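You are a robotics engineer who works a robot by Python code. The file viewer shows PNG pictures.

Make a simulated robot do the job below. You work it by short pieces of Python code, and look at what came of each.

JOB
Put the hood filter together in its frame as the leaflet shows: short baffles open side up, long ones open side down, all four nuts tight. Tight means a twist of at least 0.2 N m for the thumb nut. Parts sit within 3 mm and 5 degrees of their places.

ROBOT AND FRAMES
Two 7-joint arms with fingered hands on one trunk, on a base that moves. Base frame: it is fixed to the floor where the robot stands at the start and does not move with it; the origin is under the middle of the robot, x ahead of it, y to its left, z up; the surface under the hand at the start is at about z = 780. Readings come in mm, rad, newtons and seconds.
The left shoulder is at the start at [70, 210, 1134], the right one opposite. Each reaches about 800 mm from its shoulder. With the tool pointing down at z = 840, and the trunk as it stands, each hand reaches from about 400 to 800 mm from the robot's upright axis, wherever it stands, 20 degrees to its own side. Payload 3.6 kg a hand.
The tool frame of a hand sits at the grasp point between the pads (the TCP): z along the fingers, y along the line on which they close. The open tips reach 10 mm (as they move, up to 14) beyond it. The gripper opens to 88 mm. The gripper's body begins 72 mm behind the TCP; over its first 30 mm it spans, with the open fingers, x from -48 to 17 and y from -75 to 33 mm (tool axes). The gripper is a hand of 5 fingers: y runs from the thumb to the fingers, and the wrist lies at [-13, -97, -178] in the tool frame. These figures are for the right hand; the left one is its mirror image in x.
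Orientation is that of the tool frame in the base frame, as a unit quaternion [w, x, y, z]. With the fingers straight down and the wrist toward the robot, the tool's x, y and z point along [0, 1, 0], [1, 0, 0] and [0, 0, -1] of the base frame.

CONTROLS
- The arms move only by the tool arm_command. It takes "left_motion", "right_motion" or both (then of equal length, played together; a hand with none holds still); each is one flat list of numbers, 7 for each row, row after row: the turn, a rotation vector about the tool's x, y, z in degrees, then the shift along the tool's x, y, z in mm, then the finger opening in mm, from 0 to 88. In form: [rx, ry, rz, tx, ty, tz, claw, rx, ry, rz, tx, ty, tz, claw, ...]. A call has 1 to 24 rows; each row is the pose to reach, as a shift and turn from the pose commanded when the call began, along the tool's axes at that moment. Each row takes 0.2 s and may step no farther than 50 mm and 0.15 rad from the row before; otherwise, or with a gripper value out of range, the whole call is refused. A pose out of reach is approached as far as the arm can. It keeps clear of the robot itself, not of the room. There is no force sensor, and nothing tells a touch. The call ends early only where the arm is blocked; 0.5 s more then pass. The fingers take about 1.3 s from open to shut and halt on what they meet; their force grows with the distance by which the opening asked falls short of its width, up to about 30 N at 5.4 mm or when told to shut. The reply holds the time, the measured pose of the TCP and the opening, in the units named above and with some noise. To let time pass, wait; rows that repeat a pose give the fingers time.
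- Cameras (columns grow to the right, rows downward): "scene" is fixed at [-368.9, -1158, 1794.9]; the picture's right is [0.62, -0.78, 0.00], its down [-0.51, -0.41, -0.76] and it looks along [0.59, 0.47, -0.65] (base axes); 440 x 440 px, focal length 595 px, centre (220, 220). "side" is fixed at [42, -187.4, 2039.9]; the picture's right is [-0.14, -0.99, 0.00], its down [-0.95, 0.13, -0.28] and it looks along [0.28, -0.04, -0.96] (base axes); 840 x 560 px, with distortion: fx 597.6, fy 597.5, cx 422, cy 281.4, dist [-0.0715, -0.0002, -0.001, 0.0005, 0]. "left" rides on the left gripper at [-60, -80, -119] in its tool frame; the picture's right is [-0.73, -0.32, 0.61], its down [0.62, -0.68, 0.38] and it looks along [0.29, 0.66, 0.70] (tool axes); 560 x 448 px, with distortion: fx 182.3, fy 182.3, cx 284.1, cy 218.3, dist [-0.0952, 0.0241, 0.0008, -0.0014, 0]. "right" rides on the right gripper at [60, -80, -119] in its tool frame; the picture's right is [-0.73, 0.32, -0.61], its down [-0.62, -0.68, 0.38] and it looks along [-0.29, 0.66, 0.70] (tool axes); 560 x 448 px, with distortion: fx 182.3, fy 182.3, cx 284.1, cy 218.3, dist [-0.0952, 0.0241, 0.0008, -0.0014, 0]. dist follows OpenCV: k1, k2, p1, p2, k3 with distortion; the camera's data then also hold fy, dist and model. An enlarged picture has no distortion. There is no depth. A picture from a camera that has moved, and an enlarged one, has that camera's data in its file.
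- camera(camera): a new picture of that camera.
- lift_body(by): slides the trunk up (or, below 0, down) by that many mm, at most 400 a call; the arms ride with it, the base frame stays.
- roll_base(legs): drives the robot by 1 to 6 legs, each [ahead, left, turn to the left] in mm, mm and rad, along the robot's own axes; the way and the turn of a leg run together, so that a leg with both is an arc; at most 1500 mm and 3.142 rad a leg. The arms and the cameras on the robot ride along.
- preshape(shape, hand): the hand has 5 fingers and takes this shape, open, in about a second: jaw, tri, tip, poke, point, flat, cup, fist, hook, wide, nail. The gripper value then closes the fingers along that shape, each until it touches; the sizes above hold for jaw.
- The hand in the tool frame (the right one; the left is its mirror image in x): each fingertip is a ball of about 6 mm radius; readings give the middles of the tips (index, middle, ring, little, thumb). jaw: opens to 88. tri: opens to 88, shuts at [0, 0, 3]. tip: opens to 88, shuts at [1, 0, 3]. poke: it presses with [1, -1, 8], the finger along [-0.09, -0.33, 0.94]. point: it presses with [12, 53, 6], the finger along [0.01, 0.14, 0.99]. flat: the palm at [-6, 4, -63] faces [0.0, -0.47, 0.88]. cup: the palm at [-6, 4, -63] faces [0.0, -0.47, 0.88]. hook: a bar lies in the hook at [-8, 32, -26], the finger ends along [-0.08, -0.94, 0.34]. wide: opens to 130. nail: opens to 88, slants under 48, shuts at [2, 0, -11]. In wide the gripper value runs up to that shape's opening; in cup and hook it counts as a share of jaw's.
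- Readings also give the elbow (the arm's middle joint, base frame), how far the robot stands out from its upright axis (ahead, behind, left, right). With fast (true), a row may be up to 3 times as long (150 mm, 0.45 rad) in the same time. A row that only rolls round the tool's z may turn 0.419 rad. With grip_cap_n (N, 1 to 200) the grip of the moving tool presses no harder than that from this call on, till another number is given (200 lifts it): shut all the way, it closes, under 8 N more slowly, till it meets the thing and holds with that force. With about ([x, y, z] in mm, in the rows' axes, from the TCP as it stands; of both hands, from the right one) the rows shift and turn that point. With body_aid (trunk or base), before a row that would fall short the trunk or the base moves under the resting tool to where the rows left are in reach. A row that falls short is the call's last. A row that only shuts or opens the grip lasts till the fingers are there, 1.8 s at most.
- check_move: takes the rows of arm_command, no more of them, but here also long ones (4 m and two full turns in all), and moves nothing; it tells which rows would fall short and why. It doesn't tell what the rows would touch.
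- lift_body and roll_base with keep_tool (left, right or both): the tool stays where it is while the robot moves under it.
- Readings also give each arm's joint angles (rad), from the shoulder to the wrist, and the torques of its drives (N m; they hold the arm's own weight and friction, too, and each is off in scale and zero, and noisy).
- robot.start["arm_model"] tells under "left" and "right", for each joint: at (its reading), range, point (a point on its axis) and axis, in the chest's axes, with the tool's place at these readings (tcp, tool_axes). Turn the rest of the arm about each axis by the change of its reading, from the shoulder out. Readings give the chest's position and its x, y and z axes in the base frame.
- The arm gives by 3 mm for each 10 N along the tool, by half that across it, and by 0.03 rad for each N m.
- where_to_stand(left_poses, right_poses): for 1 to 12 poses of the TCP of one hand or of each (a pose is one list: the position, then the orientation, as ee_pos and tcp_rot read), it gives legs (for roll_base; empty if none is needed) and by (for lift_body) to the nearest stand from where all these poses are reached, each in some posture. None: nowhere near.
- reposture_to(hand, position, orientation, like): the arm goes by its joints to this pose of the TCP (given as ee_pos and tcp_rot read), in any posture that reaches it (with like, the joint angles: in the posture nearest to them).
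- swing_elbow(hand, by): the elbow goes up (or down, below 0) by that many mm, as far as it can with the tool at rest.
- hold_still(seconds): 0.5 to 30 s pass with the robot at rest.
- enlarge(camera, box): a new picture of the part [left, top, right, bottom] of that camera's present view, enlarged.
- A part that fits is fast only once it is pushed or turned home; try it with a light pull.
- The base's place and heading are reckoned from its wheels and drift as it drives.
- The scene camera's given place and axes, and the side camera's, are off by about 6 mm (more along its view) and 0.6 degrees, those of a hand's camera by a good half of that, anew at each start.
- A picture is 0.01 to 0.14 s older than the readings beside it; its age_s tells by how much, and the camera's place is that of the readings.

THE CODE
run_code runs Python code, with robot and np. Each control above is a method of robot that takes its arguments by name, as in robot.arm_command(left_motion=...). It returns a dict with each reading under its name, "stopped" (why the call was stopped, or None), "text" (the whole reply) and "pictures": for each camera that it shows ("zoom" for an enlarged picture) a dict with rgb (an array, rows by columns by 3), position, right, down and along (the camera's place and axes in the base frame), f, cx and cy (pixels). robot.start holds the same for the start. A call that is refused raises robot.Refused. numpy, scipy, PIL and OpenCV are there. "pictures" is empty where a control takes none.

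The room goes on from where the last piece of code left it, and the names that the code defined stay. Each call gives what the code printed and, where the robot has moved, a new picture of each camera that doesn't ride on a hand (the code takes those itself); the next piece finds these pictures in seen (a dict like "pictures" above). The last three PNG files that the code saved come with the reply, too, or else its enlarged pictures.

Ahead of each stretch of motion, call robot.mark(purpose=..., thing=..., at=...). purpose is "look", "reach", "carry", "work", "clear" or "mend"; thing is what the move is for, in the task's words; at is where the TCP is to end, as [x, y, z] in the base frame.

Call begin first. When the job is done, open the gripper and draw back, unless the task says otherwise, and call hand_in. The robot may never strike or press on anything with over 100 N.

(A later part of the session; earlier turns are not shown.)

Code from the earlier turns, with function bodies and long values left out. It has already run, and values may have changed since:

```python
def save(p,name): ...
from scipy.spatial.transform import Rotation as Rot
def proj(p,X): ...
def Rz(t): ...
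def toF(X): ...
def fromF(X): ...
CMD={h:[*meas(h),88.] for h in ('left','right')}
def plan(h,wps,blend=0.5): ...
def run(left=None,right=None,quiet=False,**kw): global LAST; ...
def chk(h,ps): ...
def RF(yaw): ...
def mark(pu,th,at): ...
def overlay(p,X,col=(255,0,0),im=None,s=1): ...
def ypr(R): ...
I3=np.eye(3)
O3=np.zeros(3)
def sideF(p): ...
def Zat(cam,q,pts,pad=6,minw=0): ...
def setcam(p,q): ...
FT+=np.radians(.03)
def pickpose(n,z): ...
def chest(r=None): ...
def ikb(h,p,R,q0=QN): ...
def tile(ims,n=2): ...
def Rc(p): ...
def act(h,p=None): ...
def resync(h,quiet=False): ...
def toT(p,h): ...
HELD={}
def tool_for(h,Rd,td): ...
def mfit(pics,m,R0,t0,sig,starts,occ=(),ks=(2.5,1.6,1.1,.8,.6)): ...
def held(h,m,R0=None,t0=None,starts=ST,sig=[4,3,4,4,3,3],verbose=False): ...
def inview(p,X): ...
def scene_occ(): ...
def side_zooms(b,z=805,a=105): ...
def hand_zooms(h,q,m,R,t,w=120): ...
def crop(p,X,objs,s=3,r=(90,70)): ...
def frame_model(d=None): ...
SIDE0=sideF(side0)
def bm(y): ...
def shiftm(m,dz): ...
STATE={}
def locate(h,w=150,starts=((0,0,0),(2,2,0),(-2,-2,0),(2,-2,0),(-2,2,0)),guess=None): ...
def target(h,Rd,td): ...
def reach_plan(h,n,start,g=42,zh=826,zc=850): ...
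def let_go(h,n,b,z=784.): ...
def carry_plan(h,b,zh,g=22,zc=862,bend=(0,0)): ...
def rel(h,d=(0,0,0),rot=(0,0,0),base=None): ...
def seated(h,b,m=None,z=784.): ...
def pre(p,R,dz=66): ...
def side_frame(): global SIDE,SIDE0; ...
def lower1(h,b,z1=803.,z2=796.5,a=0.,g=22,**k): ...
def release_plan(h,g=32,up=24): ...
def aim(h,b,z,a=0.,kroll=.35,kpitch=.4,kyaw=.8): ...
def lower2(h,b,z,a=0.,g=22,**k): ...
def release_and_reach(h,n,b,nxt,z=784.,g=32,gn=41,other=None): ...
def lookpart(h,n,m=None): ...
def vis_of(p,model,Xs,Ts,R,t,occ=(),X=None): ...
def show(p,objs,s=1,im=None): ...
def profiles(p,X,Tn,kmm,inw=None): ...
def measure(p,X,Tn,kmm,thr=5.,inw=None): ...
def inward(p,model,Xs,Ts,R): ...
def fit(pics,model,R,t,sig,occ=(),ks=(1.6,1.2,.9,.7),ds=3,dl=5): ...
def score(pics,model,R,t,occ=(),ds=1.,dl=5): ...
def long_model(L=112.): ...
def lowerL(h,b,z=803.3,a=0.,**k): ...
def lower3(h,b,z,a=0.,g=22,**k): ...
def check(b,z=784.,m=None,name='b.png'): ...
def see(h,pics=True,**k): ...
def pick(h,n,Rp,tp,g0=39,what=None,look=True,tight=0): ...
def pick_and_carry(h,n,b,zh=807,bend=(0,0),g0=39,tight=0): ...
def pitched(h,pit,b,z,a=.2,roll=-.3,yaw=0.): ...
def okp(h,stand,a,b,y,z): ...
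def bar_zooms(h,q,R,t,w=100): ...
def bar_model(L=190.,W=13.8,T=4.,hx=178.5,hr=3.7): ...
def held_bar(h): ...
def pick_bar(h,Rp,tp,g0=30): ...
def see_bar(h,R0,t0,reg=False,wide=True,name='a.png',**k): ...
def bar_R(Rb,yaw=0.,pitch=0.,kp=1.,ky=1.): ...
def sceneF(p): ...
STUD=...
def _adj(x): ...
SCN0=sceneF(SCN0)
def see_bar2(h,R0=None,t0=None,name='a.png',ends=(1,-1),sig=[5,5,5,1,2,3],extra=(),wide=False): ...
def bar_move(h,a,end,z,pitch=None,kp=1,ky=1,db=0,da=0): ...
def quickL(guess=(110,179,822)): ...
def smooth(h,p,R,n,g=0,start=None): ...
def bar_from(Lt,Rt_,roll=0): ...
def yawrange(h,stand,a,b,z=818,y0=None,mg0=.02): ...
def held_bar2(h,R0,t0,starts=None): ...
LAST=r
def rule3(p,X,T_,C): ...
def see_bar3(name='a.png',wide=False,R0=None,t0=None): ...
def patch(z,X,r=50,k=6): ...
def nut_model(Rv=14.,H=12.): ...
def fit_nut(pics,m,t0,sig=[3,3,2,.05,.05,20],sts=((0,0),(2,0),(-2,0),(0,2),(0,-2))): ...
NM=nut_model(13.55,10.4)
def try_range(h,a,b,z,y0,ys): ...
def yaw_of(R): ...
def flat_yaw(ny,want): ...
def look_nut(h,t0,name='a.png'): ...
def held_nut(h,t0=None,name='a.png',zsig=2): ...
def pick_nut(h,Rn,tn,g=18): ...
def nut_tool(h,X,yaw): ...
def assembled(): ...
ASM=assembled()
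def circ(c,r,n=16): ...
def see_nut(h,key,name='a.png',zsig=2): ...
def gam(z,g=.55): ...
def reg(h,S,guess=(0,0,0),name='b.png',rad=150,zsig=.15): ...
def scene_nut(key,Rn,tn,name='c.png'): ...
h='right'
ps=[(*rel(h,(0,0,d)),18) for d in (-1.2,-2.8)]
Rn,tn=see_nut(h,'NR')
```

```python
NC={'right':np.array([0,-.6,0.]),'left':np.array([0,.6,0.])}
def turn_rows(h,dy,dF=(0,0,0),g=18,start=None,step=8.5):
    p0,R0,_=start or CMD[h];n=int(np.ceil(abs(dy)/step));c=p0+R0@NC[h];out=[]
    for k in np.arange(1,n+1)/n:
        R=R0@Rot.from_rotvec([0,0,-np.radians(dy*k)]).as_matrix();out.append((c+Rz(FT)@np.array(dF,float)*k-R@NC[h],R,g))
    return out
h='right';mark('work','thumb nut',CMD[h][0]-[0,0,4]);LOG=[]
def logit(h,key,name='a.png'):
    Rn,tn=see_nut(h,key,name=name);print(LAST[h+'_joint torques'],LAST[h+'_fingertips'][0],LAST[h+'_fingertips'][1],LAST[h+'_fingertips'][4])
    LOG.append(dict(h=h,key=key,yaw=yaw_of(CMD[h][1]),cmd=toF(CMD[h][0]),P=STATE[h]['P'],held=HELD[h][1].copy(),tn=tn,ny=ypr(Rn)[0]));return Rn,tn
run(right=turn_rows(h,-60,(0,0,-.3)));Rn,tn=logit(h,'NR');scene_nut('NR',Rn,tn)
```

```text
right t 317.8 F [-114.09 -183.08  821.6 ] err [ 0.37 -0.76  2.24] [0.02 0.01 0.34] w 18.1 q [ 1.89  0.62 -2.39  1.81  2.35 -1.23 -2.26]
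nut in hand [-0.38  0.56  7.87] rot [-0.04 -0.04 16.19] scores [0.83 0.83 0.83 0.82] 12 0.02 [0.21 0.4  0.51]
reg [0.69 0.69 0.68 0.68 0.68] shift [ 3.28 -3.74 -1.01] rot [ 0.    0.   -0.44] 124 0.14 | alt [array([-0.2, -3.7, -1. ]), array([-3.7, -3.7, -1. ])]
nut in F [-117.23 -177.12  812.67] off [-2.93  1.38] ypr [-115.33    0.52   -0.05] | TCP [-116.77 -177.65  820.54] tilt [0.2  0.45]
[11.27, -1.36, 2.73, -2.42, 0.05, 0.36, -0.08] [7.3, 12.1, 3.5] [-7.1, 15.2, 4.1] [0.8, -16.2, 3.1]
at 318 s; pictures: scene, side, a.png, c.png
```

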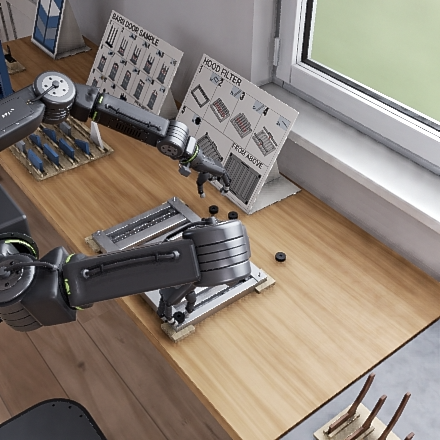

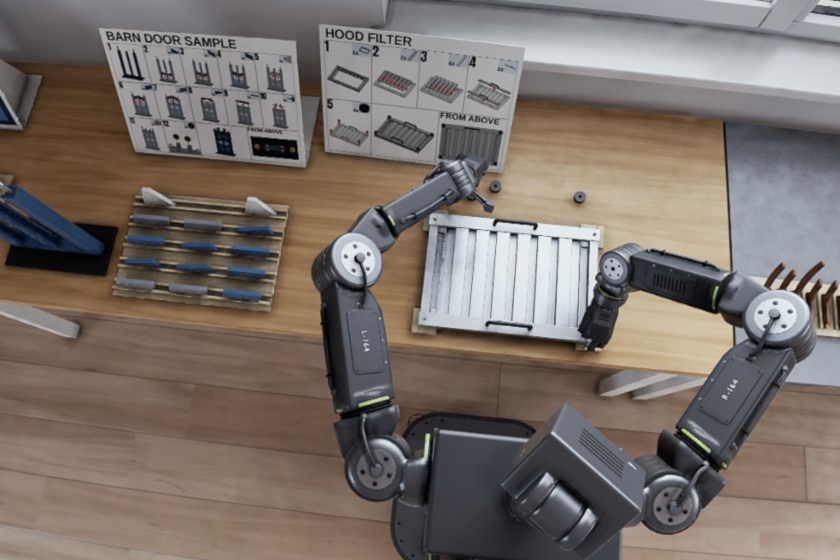

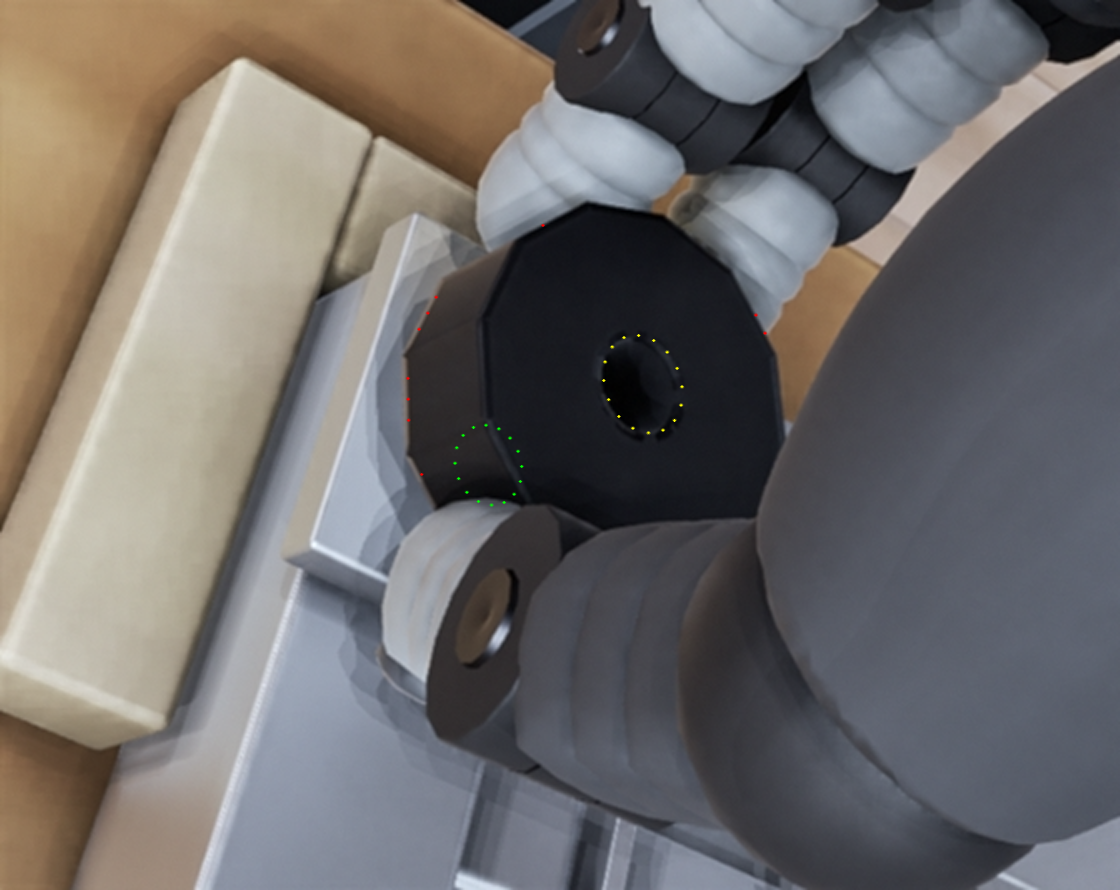

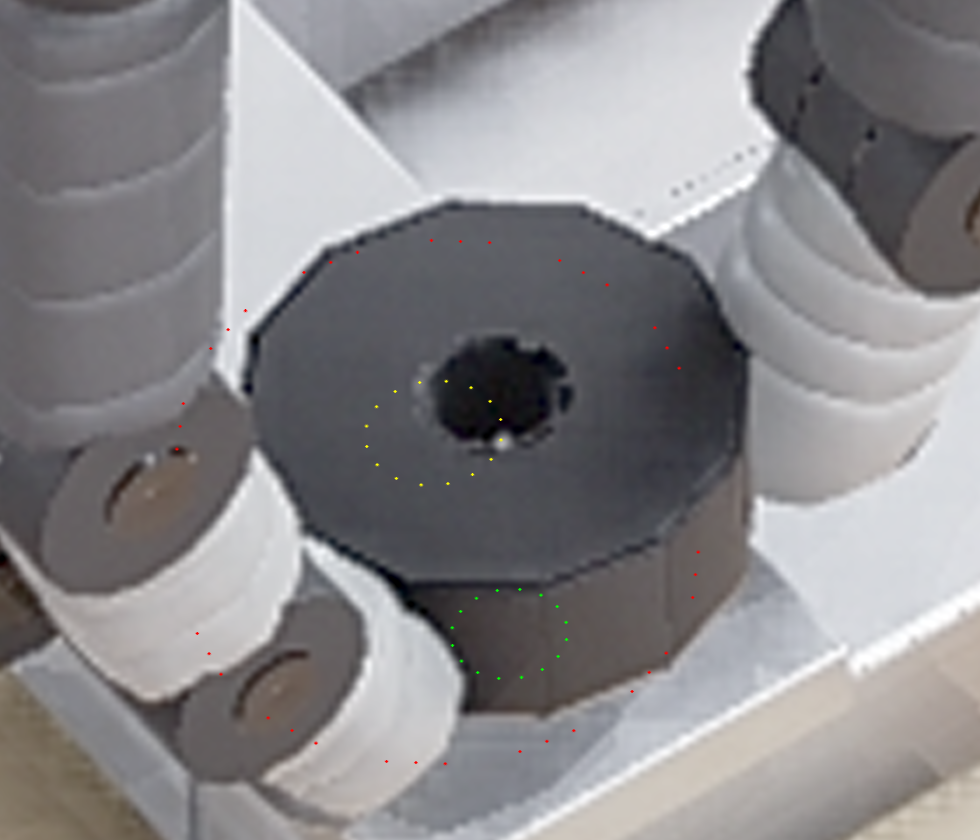

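```python
def nut_h(key,z0=814.,name='c.png',cams=('scene',),quiet=False):
    S=STUD[key];zs=[(sceneF(Zat('scene',SCN0,[S])) if c=='scene' else sideF(Zat('side',SIDE0,[S]))) for c in cams]
    o=mfit(zs,NM,I3,np.array([S[0],S[1],z0]),[.05,.05,3,.02,.02,20],[(0,0,dz,0,0,y) for dz in (0,-1.5,1.5) for y in (0,10,20)],ks=(1.5,1.,.7,.5));sc,R,t,inf=o[0]
    if not quiet: print(key,'height',t,'yaw %.1f'%(ypr(R)[0]%30),np.array([k[0] for k in o[:4]]),np.array([k[2][2] for k in o[:4]]),inf['n'],inf['med'])
    if name:
        ims=[]
        for z in zs:
            u,v=proj(z,S+[0,0,2])[0].astype(int);im=show(gam(z),[(NM,R,t)],s=5);ims.append(im[(v-60)*5:(v+60)*5,(u-70)*5:(u+70)*5])
        save(tile(ims,len(ims)),name)
    return R,t
def inhand(h,name=None):
    R,t=held_nut(h,HELD[h][1],name=name);HELD[h]=(R,t,NM);print(LAST[h+'_joint torques'],LAST[h+'_fingertips'][0],LAST[h+'_fingertips'][1],LAST[h+'_fingertips'][4]);return R,t
nut_h('NR',name=None)
run(right=turn_rows(h,-60,(0,0,0)));inhand(h);nut_h('NR',name='b.png',cams=('scene','side'))
run(right=turn_rows(h,-60,(0,0,0)));inhand(h,'a.png');nut_h('NR',cams=('scene','side'))
```

```text
NR height [-114.3  -178.5   815.25] yaw 6.3 [0.76 0.76 0.75 0.75] [815.25 815.27 815.22 815.23] 41 0.07
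right t 320.0 F [-115.01 -182.28  820.7 ] err [-0.81 -0.11  1.33] [ 0.06 -0.13  0.14] w 17.5 q [ 1.75  1.06 -2.17  2.02  2.17 -0.86 -1.37]
nut in hand [0.07 0.42 7.52] rot [ -0.02  -0.04 -11.21] scores [0.83 0.83 0.83 0.83] 14 0.05 [0.21 0.38 0.49]
[9.32, -1.05, 3.4, -2.11, -0.09, 0.55, -0.1] [7.3, 13.1, 3.8] [-6.4, 15.7, 4.3] [1.0, -18.5, 2.0]
NR height [-114.3  -178.5   813.48] yaw 17.5 [0.18 0.17 0.17 0.17] [813.48 814.2  813.18 814.59] 15 0.18
right t 322.4 F [-113.57 -181.    817.7 ] err [ 0.34  1.03 -1.67] [ 0.01 -0.34  0.37] w 18.9 q [ 1.63  1.3  -2.09  2.38  0.97 -0.62  0.41]
nut in hand [0.19 0.33 7.87] rot [-0.09 -0.12 11.06] scores [0.84 0.84 0.84 0.84] 15 0.08 [0.23 0.46 0.6 ]
[6.99, 0.49, 2.87, -1.56, -0.27, -0.1, -0.11] [7.7, 13.8, 2.4] [-7.2, 15.2, 4.4] [-0.3, -19.6, 2.8]
NR height [-114.3  -178.5   815.51] yaw 2.8 [0.28 0.28 0.28 0.27] [815.51 815.29 815.15 815.05] 26 0.09
at 322 s; pictures: scene, side, b.png, a.png, c.png
```

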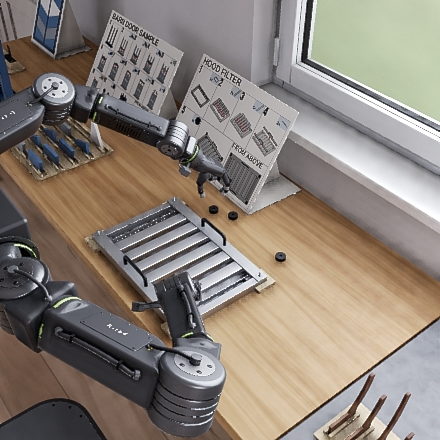

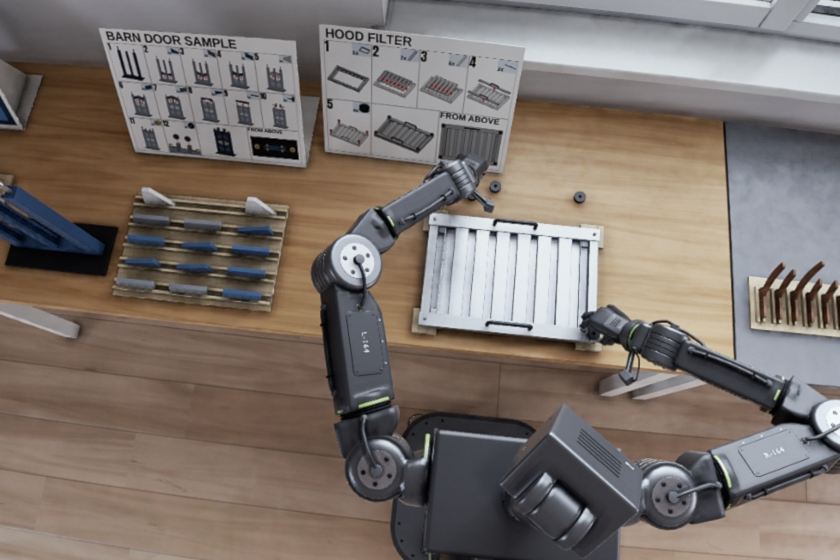

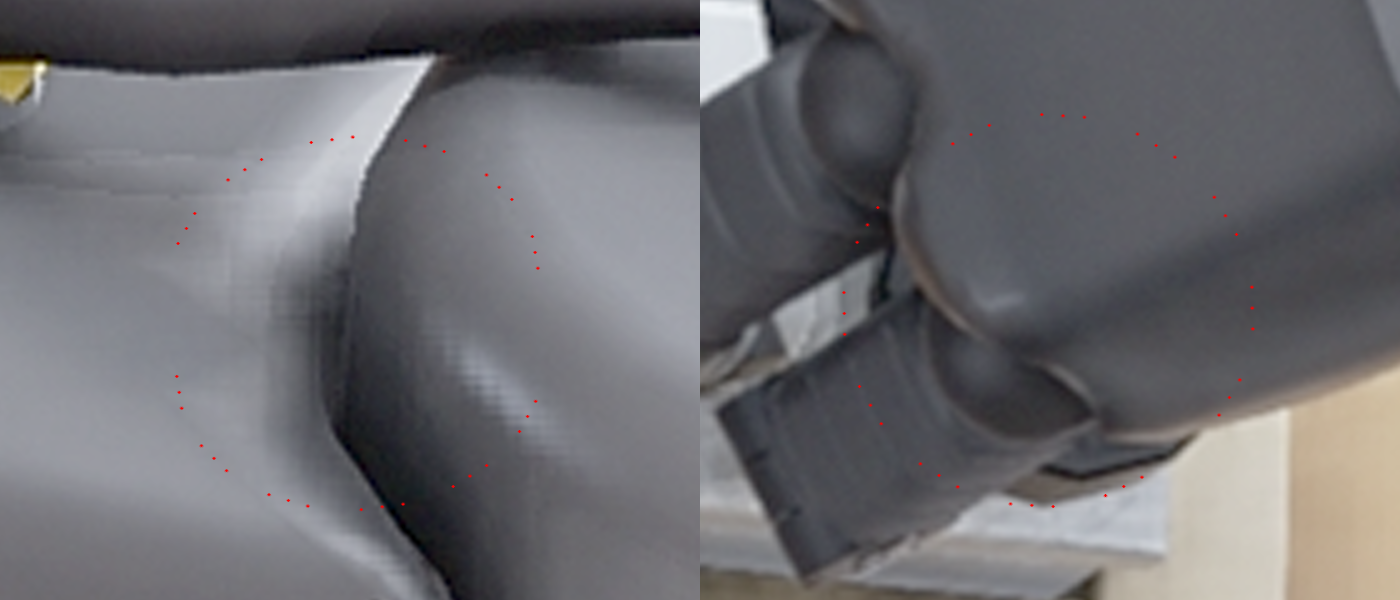

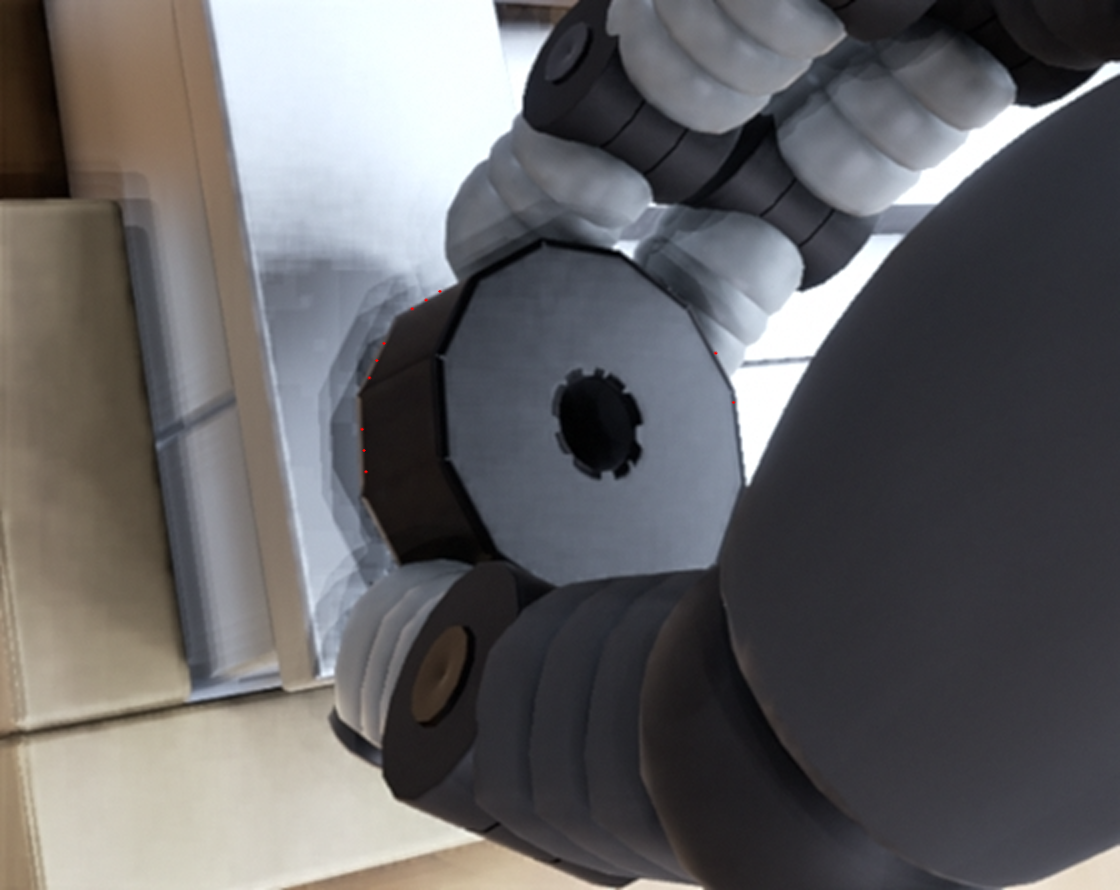

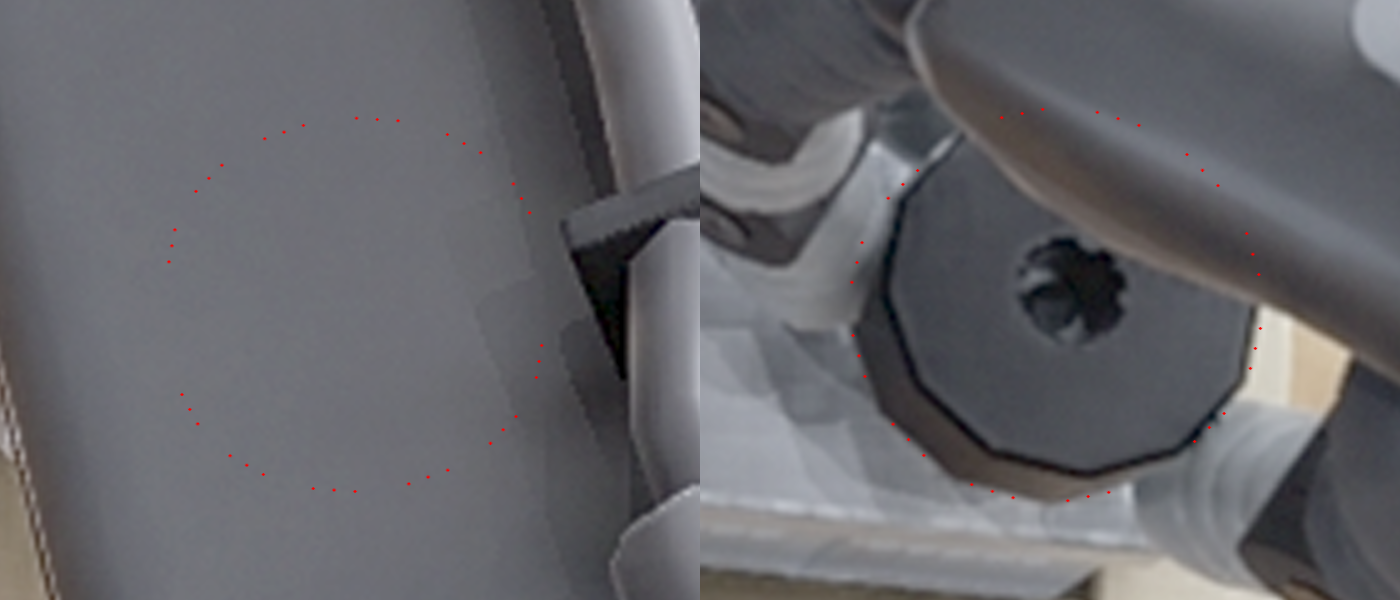

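```python
print('elbow',toF(np.array(LAST['right_elbow'])),yaw_of(CMD[h][1]))
def roll_rows(h,dy,g,step,start=None):
    p0,R0,_=start or CMD[h];n=int(np.ceil(abs(dy)/step-1e-6));return [(p0,R0@Rot.from_rotvec([0,0,-np.radians(dy*k)]).as_matrix(),g) for k in np.arange(1,n+1)/n]
def rows(h,ps):
    p0,R0,_=CMD[h];o=[];prev=np.zeros(3)
    for p,R,g in ps:
        v=Rot.from_matrix(R0.T@R).as_rotvec();a=np.linalg.norm(v)
        if a>1e-6:
            w=v*(a-2*np.pi)/a
            if np.linalg.norm(w-prev)<np.linalg.norm(v-prev): v=w
        prev=v;o+=[*np.degrees(v),*(R0.T@(p-p0)),g]
    return [round(float(x),3) for x in o]
h='right';p0,R0,_=CMD[h];top=(p0+[0,0,3.2],R0,42)
ps=[(p0+[0,0,1.5],R0,18),(p0+[0,0,1.5],R0,42)]+[top]+roll_rows(h,180,42,15,start=top)
r=chk(h,ps);assert 'every row' in r['text']
run(right=ps);R,t=held_nut(h,np.array([0,0,9.]),name='b.png')
p0,R0,_=CMD[h];run(right=[(p0,R0,18)],quiet=True);inhand(h)
run(right=turn_rows(h,-60,(0,0,-.8)));inhand(h,'a.png');nut_h('NR')
```

```text
elbow [-309.21 -498.84 1101.5 ] 50.20005098227908
right 15 every row is in reach
right fingertips at the last pose, as now bent (base frame): [[230.0, -590.0, 820.0], [219.0, -579.0, 819.0], [227.0, -556.0, 874.0], [222.0, -549.0, 879.0], [251.0, -565.0, 821.0]]
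right t 327.0 F [-110.69 -182.66  824.2 ] err [ 2.74 -1.27  1.63] [-0.35 -0.03  0.26] w 42.5 q [ 1.96  0.35 -2.43  1.94  2.01 -1.39 -2.8 ]
nut in hand [-0.56  0.76  9.27] rot [ 0.01 -0.04 16.46] scores [0.85 0.85 0.85 0.85] 15 0.03 [0.21 0.39 0.5 ]
nut in hand [-0.15  0.45  7.87] rot [ 0.08 -0.01 15.92] scores [0.85 0.85 0.85 0.85] 13 0.06 [0.21 0.37 0.5 ]
[11.59, -0.24, 2.02, -1.06, 0.41, -0.48, -0.04] [7.2, 14.0, 3.7] [-8.6, 16.4, 2.3] [0.4, -14.8, 2.2]
right t 330.9 F [-111.96 -182.97  824.  ] err [ 1.5  -1.87  2.23] [-0.17 -0.11 -0.17] w 18.5 q [ 1.9   0.63 -2.38  1.82  2.35 -1.26 -2.24]
nut in hand [0.01 0.67 8.26] rot [ 0.08  0.01 18.39] scores [0.83 0.83 0.83 0.83] 14 0.02 [0.21 0.38 0.51]
[10.86, -2.39, 3.72, -1.91, 0.41, 0.56, -0.11] [6.7, 15.1, 3.5] [-8.4, 15.4, 3.3] [0.4, -14.8, 2.2]
NR height [-114.3  -178.5   814.73] yaw 11.0 [0.71 0.7  0.7  0.7 ] [814.73 814.72 814.69 814.67] 38 0.13
at 331 s; pictures: scene, side, b.png, a.png, c.png
```

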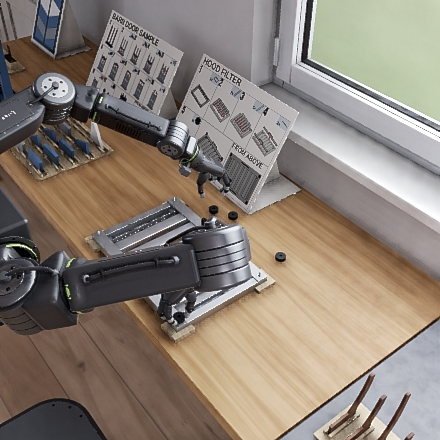

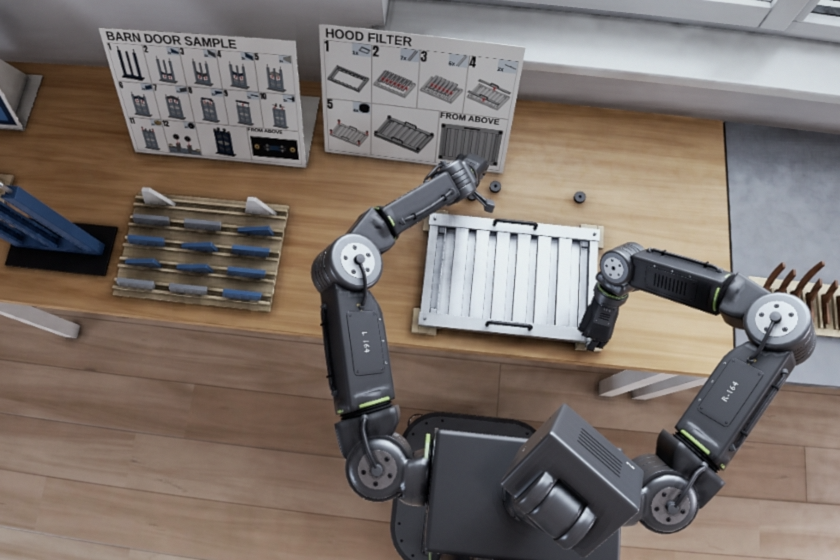

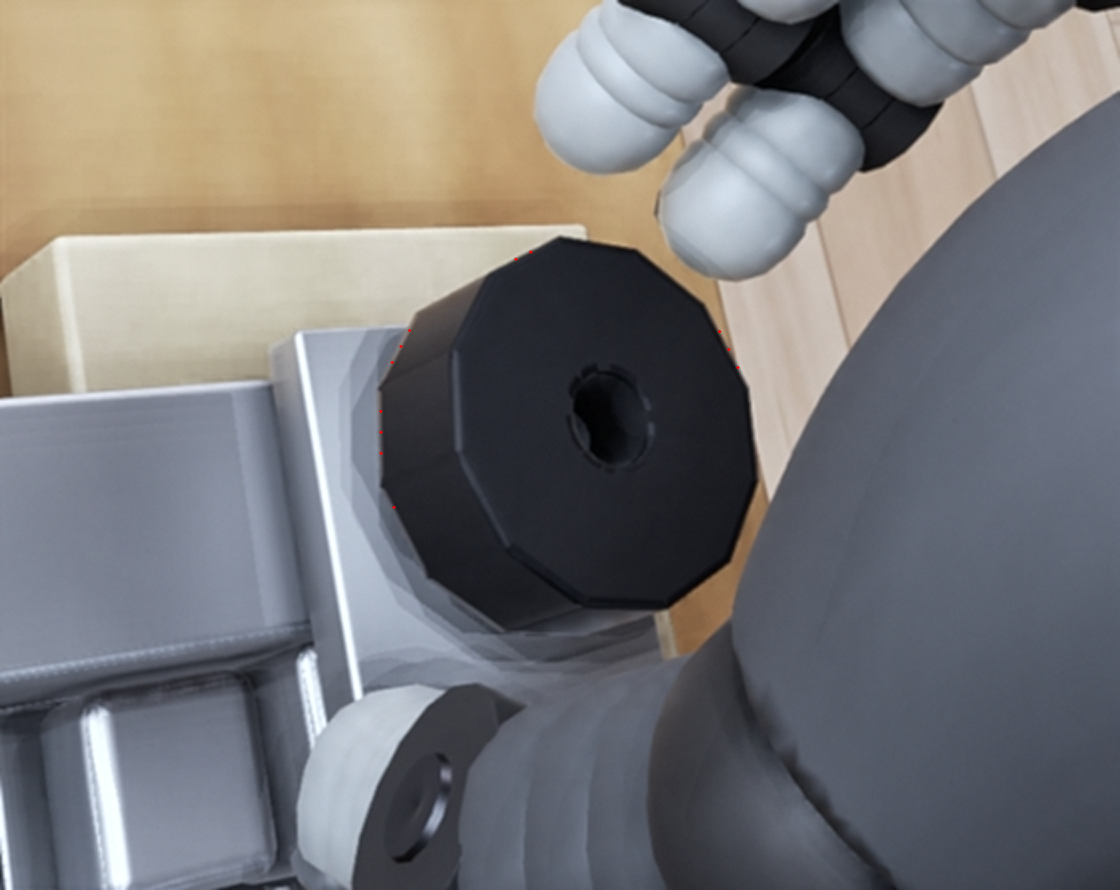

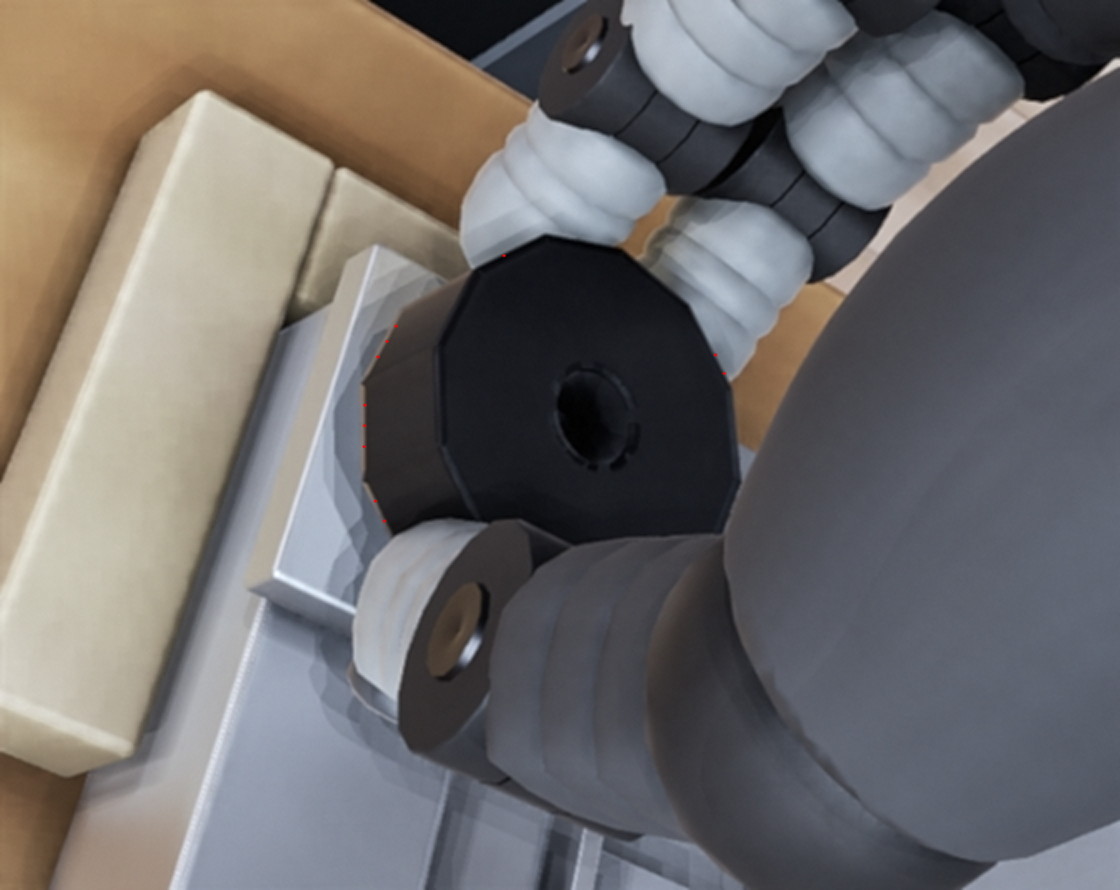

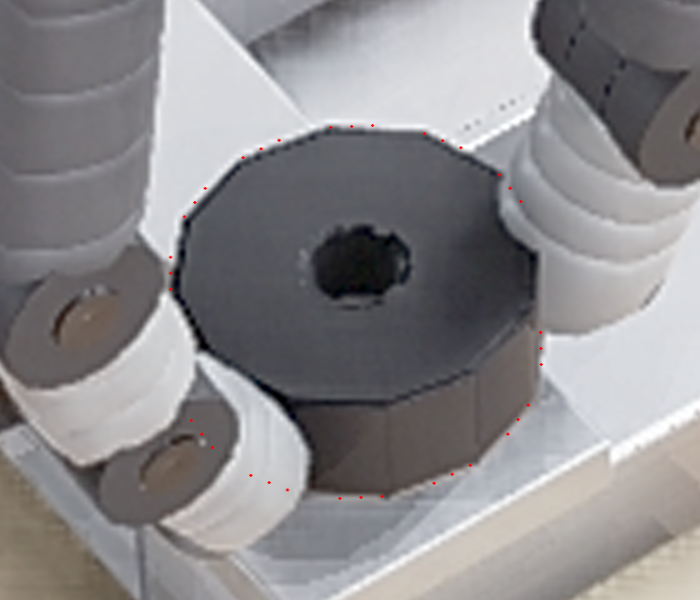

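```python
resync('left');y0=yaw_of(CMD['left'][1]);print(y0)
for ys in (list(range(-20,121,10)),list(range(-20,-161,-10))):
    print(ys);try_range('left',114.3,178.5,822,y0,ys)
Rn,tn=look_nut('left',[192.5,98,782],name='a.png')
```

```text
left actual F [188.71  99.48 844.9 ] off [0.43 0.76 0.86] [-0.05 -0.05 -0.14]
-20.094198231867026
[-20, -10, 0, 10, 20, 30, 40, 50, 60, 70, 80, 90, 100, 110, 120]
left hand would fall short: row 13, 14, 15 (row 13: joint 3, 6 at its end (1 is at the shoulder); short by 2.0 mm and 0.052 rad; no clear posture reaches the last pose from here; it does with the base 100.0 mm ahead and 0.0 to the left and the trunk moved by 150.0; it does with the tool turned by [-0.244, -0.07, 0.0] rad about the base axes; with body_aid the robot looks for a place from which the rows are in reach)

[-20, -30, -40, -50, -60, -70, -80, -90, -100, -110, -120, -130, -140, -150, -160]
left hand would fall short: row 11, 12, 13, 14, 15 (row 11: joint 5, 6 at its end (1 is at the shoulder); short by 2.0 mm and 0.105 rad; no clear posture reaches the last pose from here; it does with the base 100.0 mm ahead and 0.0 to the left; it does with the tool turned by [0.052, -0.524, 0.0] rad about the base axes; with body_aid the robot looks for a place from which the rows are in reach)
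left fingertips at th
nut [192.68  98.99 782.4 ] yaw 5.9 scores [0.81 0.81 0.81 0.81 0.81] 28 0.03 [0.36 0.09 0.57]
at 331 s; pictures: scene, side, a.png
```

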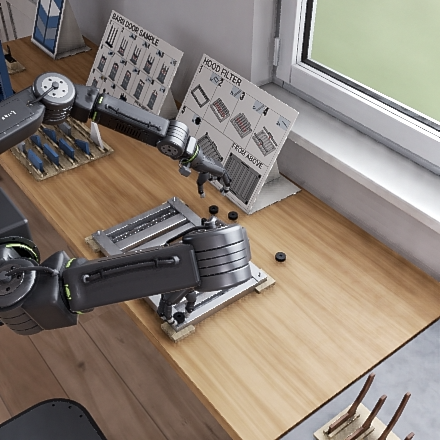

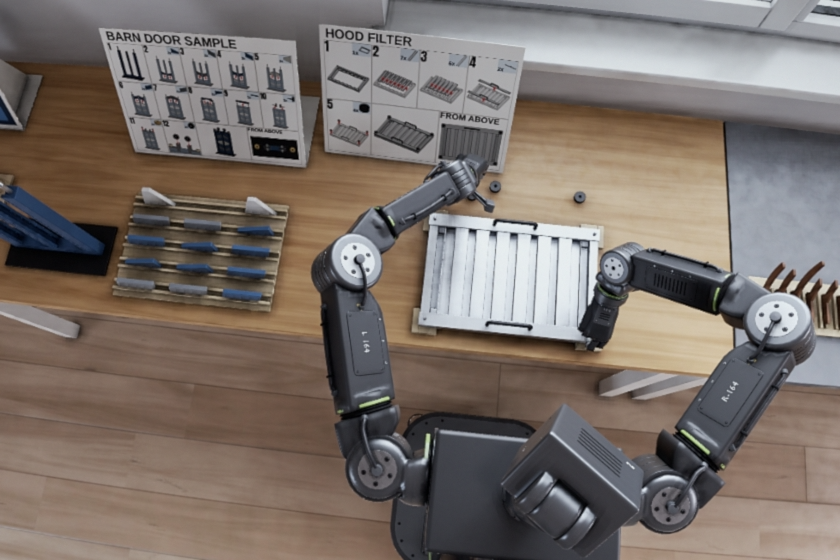

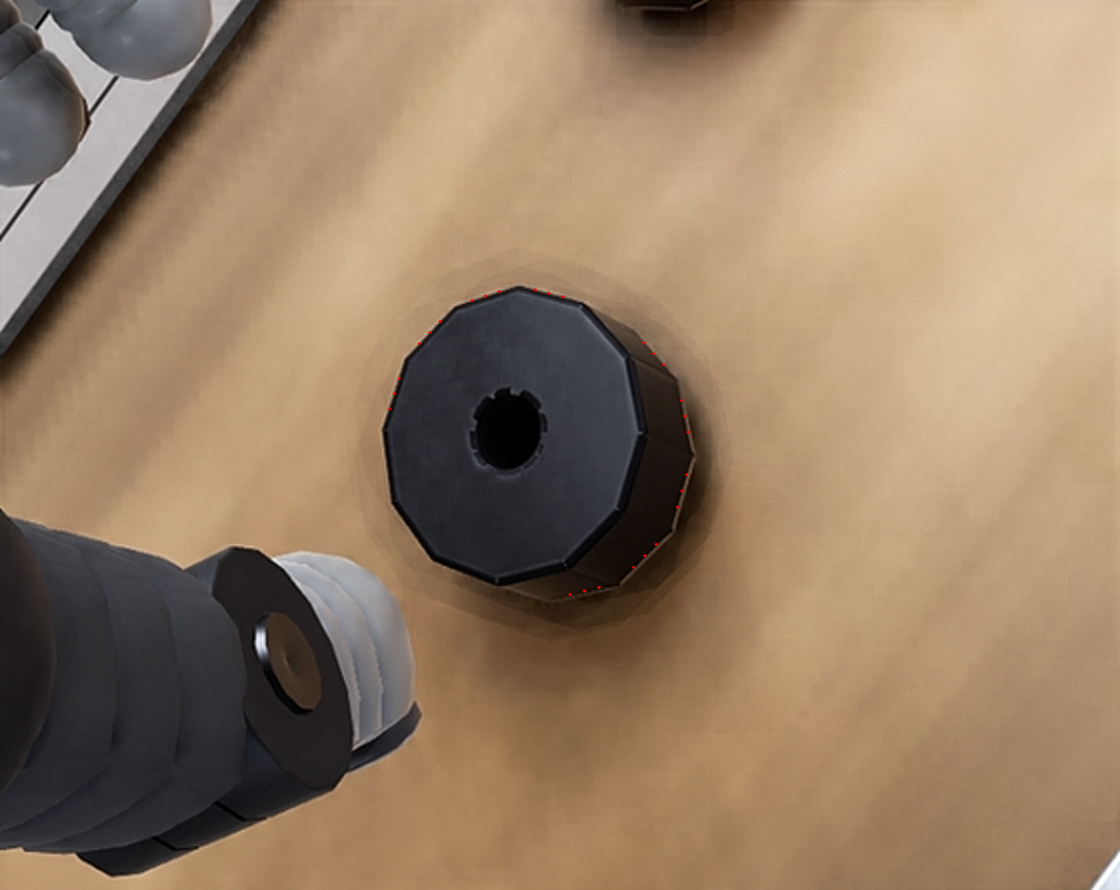

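```python
NNOM={'right':np.array([0,-.3,9.5]),'left':np.array([0,.6,9.5])}
def pick_nut(h,Rn,tn,g=18,want=None):
    yw=flat_yaw(ypr(Rn)[0],yaw_of(CMD[h][1]) if want is None else want);Rt=RF(yw);p=fromF(tn)-Rt@NNOM[h];mark('reach','thumb nut',p)
    wp=[(p+[0,0,20],Rt,39,16)] if CMD[h][0][2]>p[2]+30 else []
    run(**{h:plan(h,wp+[(p+[0,0,6],Rt,37,9),(p,Rt,35,6)],blend=.3)+[(p,Rt,g)]},grip_cap_n=20);print(LAST[h+'_fingertips'],LAST[h+'_joint torques'])
    R,t=held_nut(h,name='b.png');HELD[h]=(R,t,NM);assert 14<LAST[h+'_gripper_width']<27 and abs(t[2]-9.5)<3
def carry_nut(h,key,yaw,off=(0,0),zh=830,zc=845):
    resync(h);p0,R0,_=CMD[h];y0=yaw_of(R0);y0+=360*np.round((yaw-y0)/360);S=STUD[key]
    p,R=nut_tool(h,[S[0]+off[0],S[1]+off[1],zh],yaw);up=p0*.88+p*.12;up[2]=zc-8;ov=p0*.06+p*.94;ov[2]=zc+6
    ps=plan(h,[(p0+[0,0,10],R0,18,8),(up,RF(y0+(yaw-y0)*.15),18,24),(ov,RF(y0+(yaw-y0)*.88),18,36),(p,R,18,10)],blend=.6)
    r=chk(h,ps);assert 'every row' in r['text']
    mark('carry','thumb nut',p-[0,0,15]);run(**{h:ps});resync(h);print(LAST[h+'_fingertips'])
h='left';pick_nut(h,Rn,tn,want=-10)
carry_nut(h,'FL',78)
STATE[h]=dict(shift=np.array([1.,0,0]));Rn,tn=see_nut(h,'FL')
save(tile([show(z,[((ASM[0],ASM[1]),I3,O3)]) for z in STATE[h]['zs']],3),'b.png')
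def ext_nut(key,Rn,tn,name='c.png'):
    S=STUD[key];ims=[]
    for z in (sceneF(Zat('scene',SCN0,[S])),sideF(Zat('side',SIDE0,[S]))):
        u,v=proj(z,S+[0,0,4])[0].astype(int);zg=gam(z,.7)
        im=show(zg,[(NM,Rn,tn)],s=5);im=overlay(zg,circ(tn+[0,0,10.4],3.5),(255,255,0),im,5);im=overlay(zg,circ(S-[0,0,11.9],3),(0,255,0),im,5);ims.append(im[(v-70)*5:(v+70)*5,(u-80)*5:(u+80)*5])
    save(tile(ims),name)
ext_nut('FL',Rn,tn)
```

```text
left t 333.8 F [192.2   97.58 791.5 ] err [-0.25 -1.49 -0.4 ] [ 0.16 -0.03 -0.2 ] w 18.0 q [ 1.59  0.31 -2.13  1.13  1.23 -0.61  1.  ]
[[-6.3, 16.5, 4.6], [7.7, 11.4, 2.0], [20.8, -5.5, -51.2], [30.6, -6.0, -54.9], [0.4, -16.1, 1.5]] [19.37, 0.17, 5.73, -1.5, -0.21, 0.28, -0.06]
nut in hand [1.07 3.05 9.04] rot [ 0.05 -0.04 14.98] scores [0.79 0.79 0.77 0.73] 10 0.08 [0.29 0.53 0.67]
left actual F [192.26  98.76 791.73] off [ 0.16 -0.32 -0.16] [ 0.05 -0.06 -0.1 ]
left 13 every row is in reach
left fingertips at the last pose, as now bent (base frame): [[553.0, -273.0, 834.0], [538.0, -270.0, 836.0], [518.0, -280.0, 889.0], [510.0, -277.0, 893.0], [533.0, -299.0, 836.0]]
left t 337.0 F [113.21 173.94 836.5 ] err [-1.78 -0.96 -2.54] [-0.16 -0.2   0.15] w 18.7 q [ 1.83  0.18 -2.36  1.25  1.59 -1.41  2.37]
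left actual F [113.28 175.03 839.65] off [-1.44 -0.27  0.61] [-0.01 -0.18  0.25]
[[-7.8, 15.7, 3.8], [8.1, 12.7, 2.8], [20.9, -5.2, -49.4], [31.0, -7.2, -54.9], [0.1, -17.8, 2.2]]
nut in hand [0.32 1.29 9.23] rot [-0.06  0.05 16.78] scores [0.84 0.82 0.82 0.82] 14 0.05 [0.22 0.38 0.56]
reg [0.77 0.77 0.74 0.49 0.49] shift [-2.24 -1.97  1.05] rot [ 0.   -0.    0.05] 177 0.07 | alt [array([-2.2, -2. ,  1.1]), array([-2.2, -1.2,  1. ])]
nut in F [115.49 178.32 829.37] off [ 1.19 -0.18] ypr [151.43   0.1   -0.12] | TCP [115.51 177.   838.6 ] tilt [ 0.18 -0.01]
at 337 s; pictures: scene, side, a.png, b.png, c.png
```

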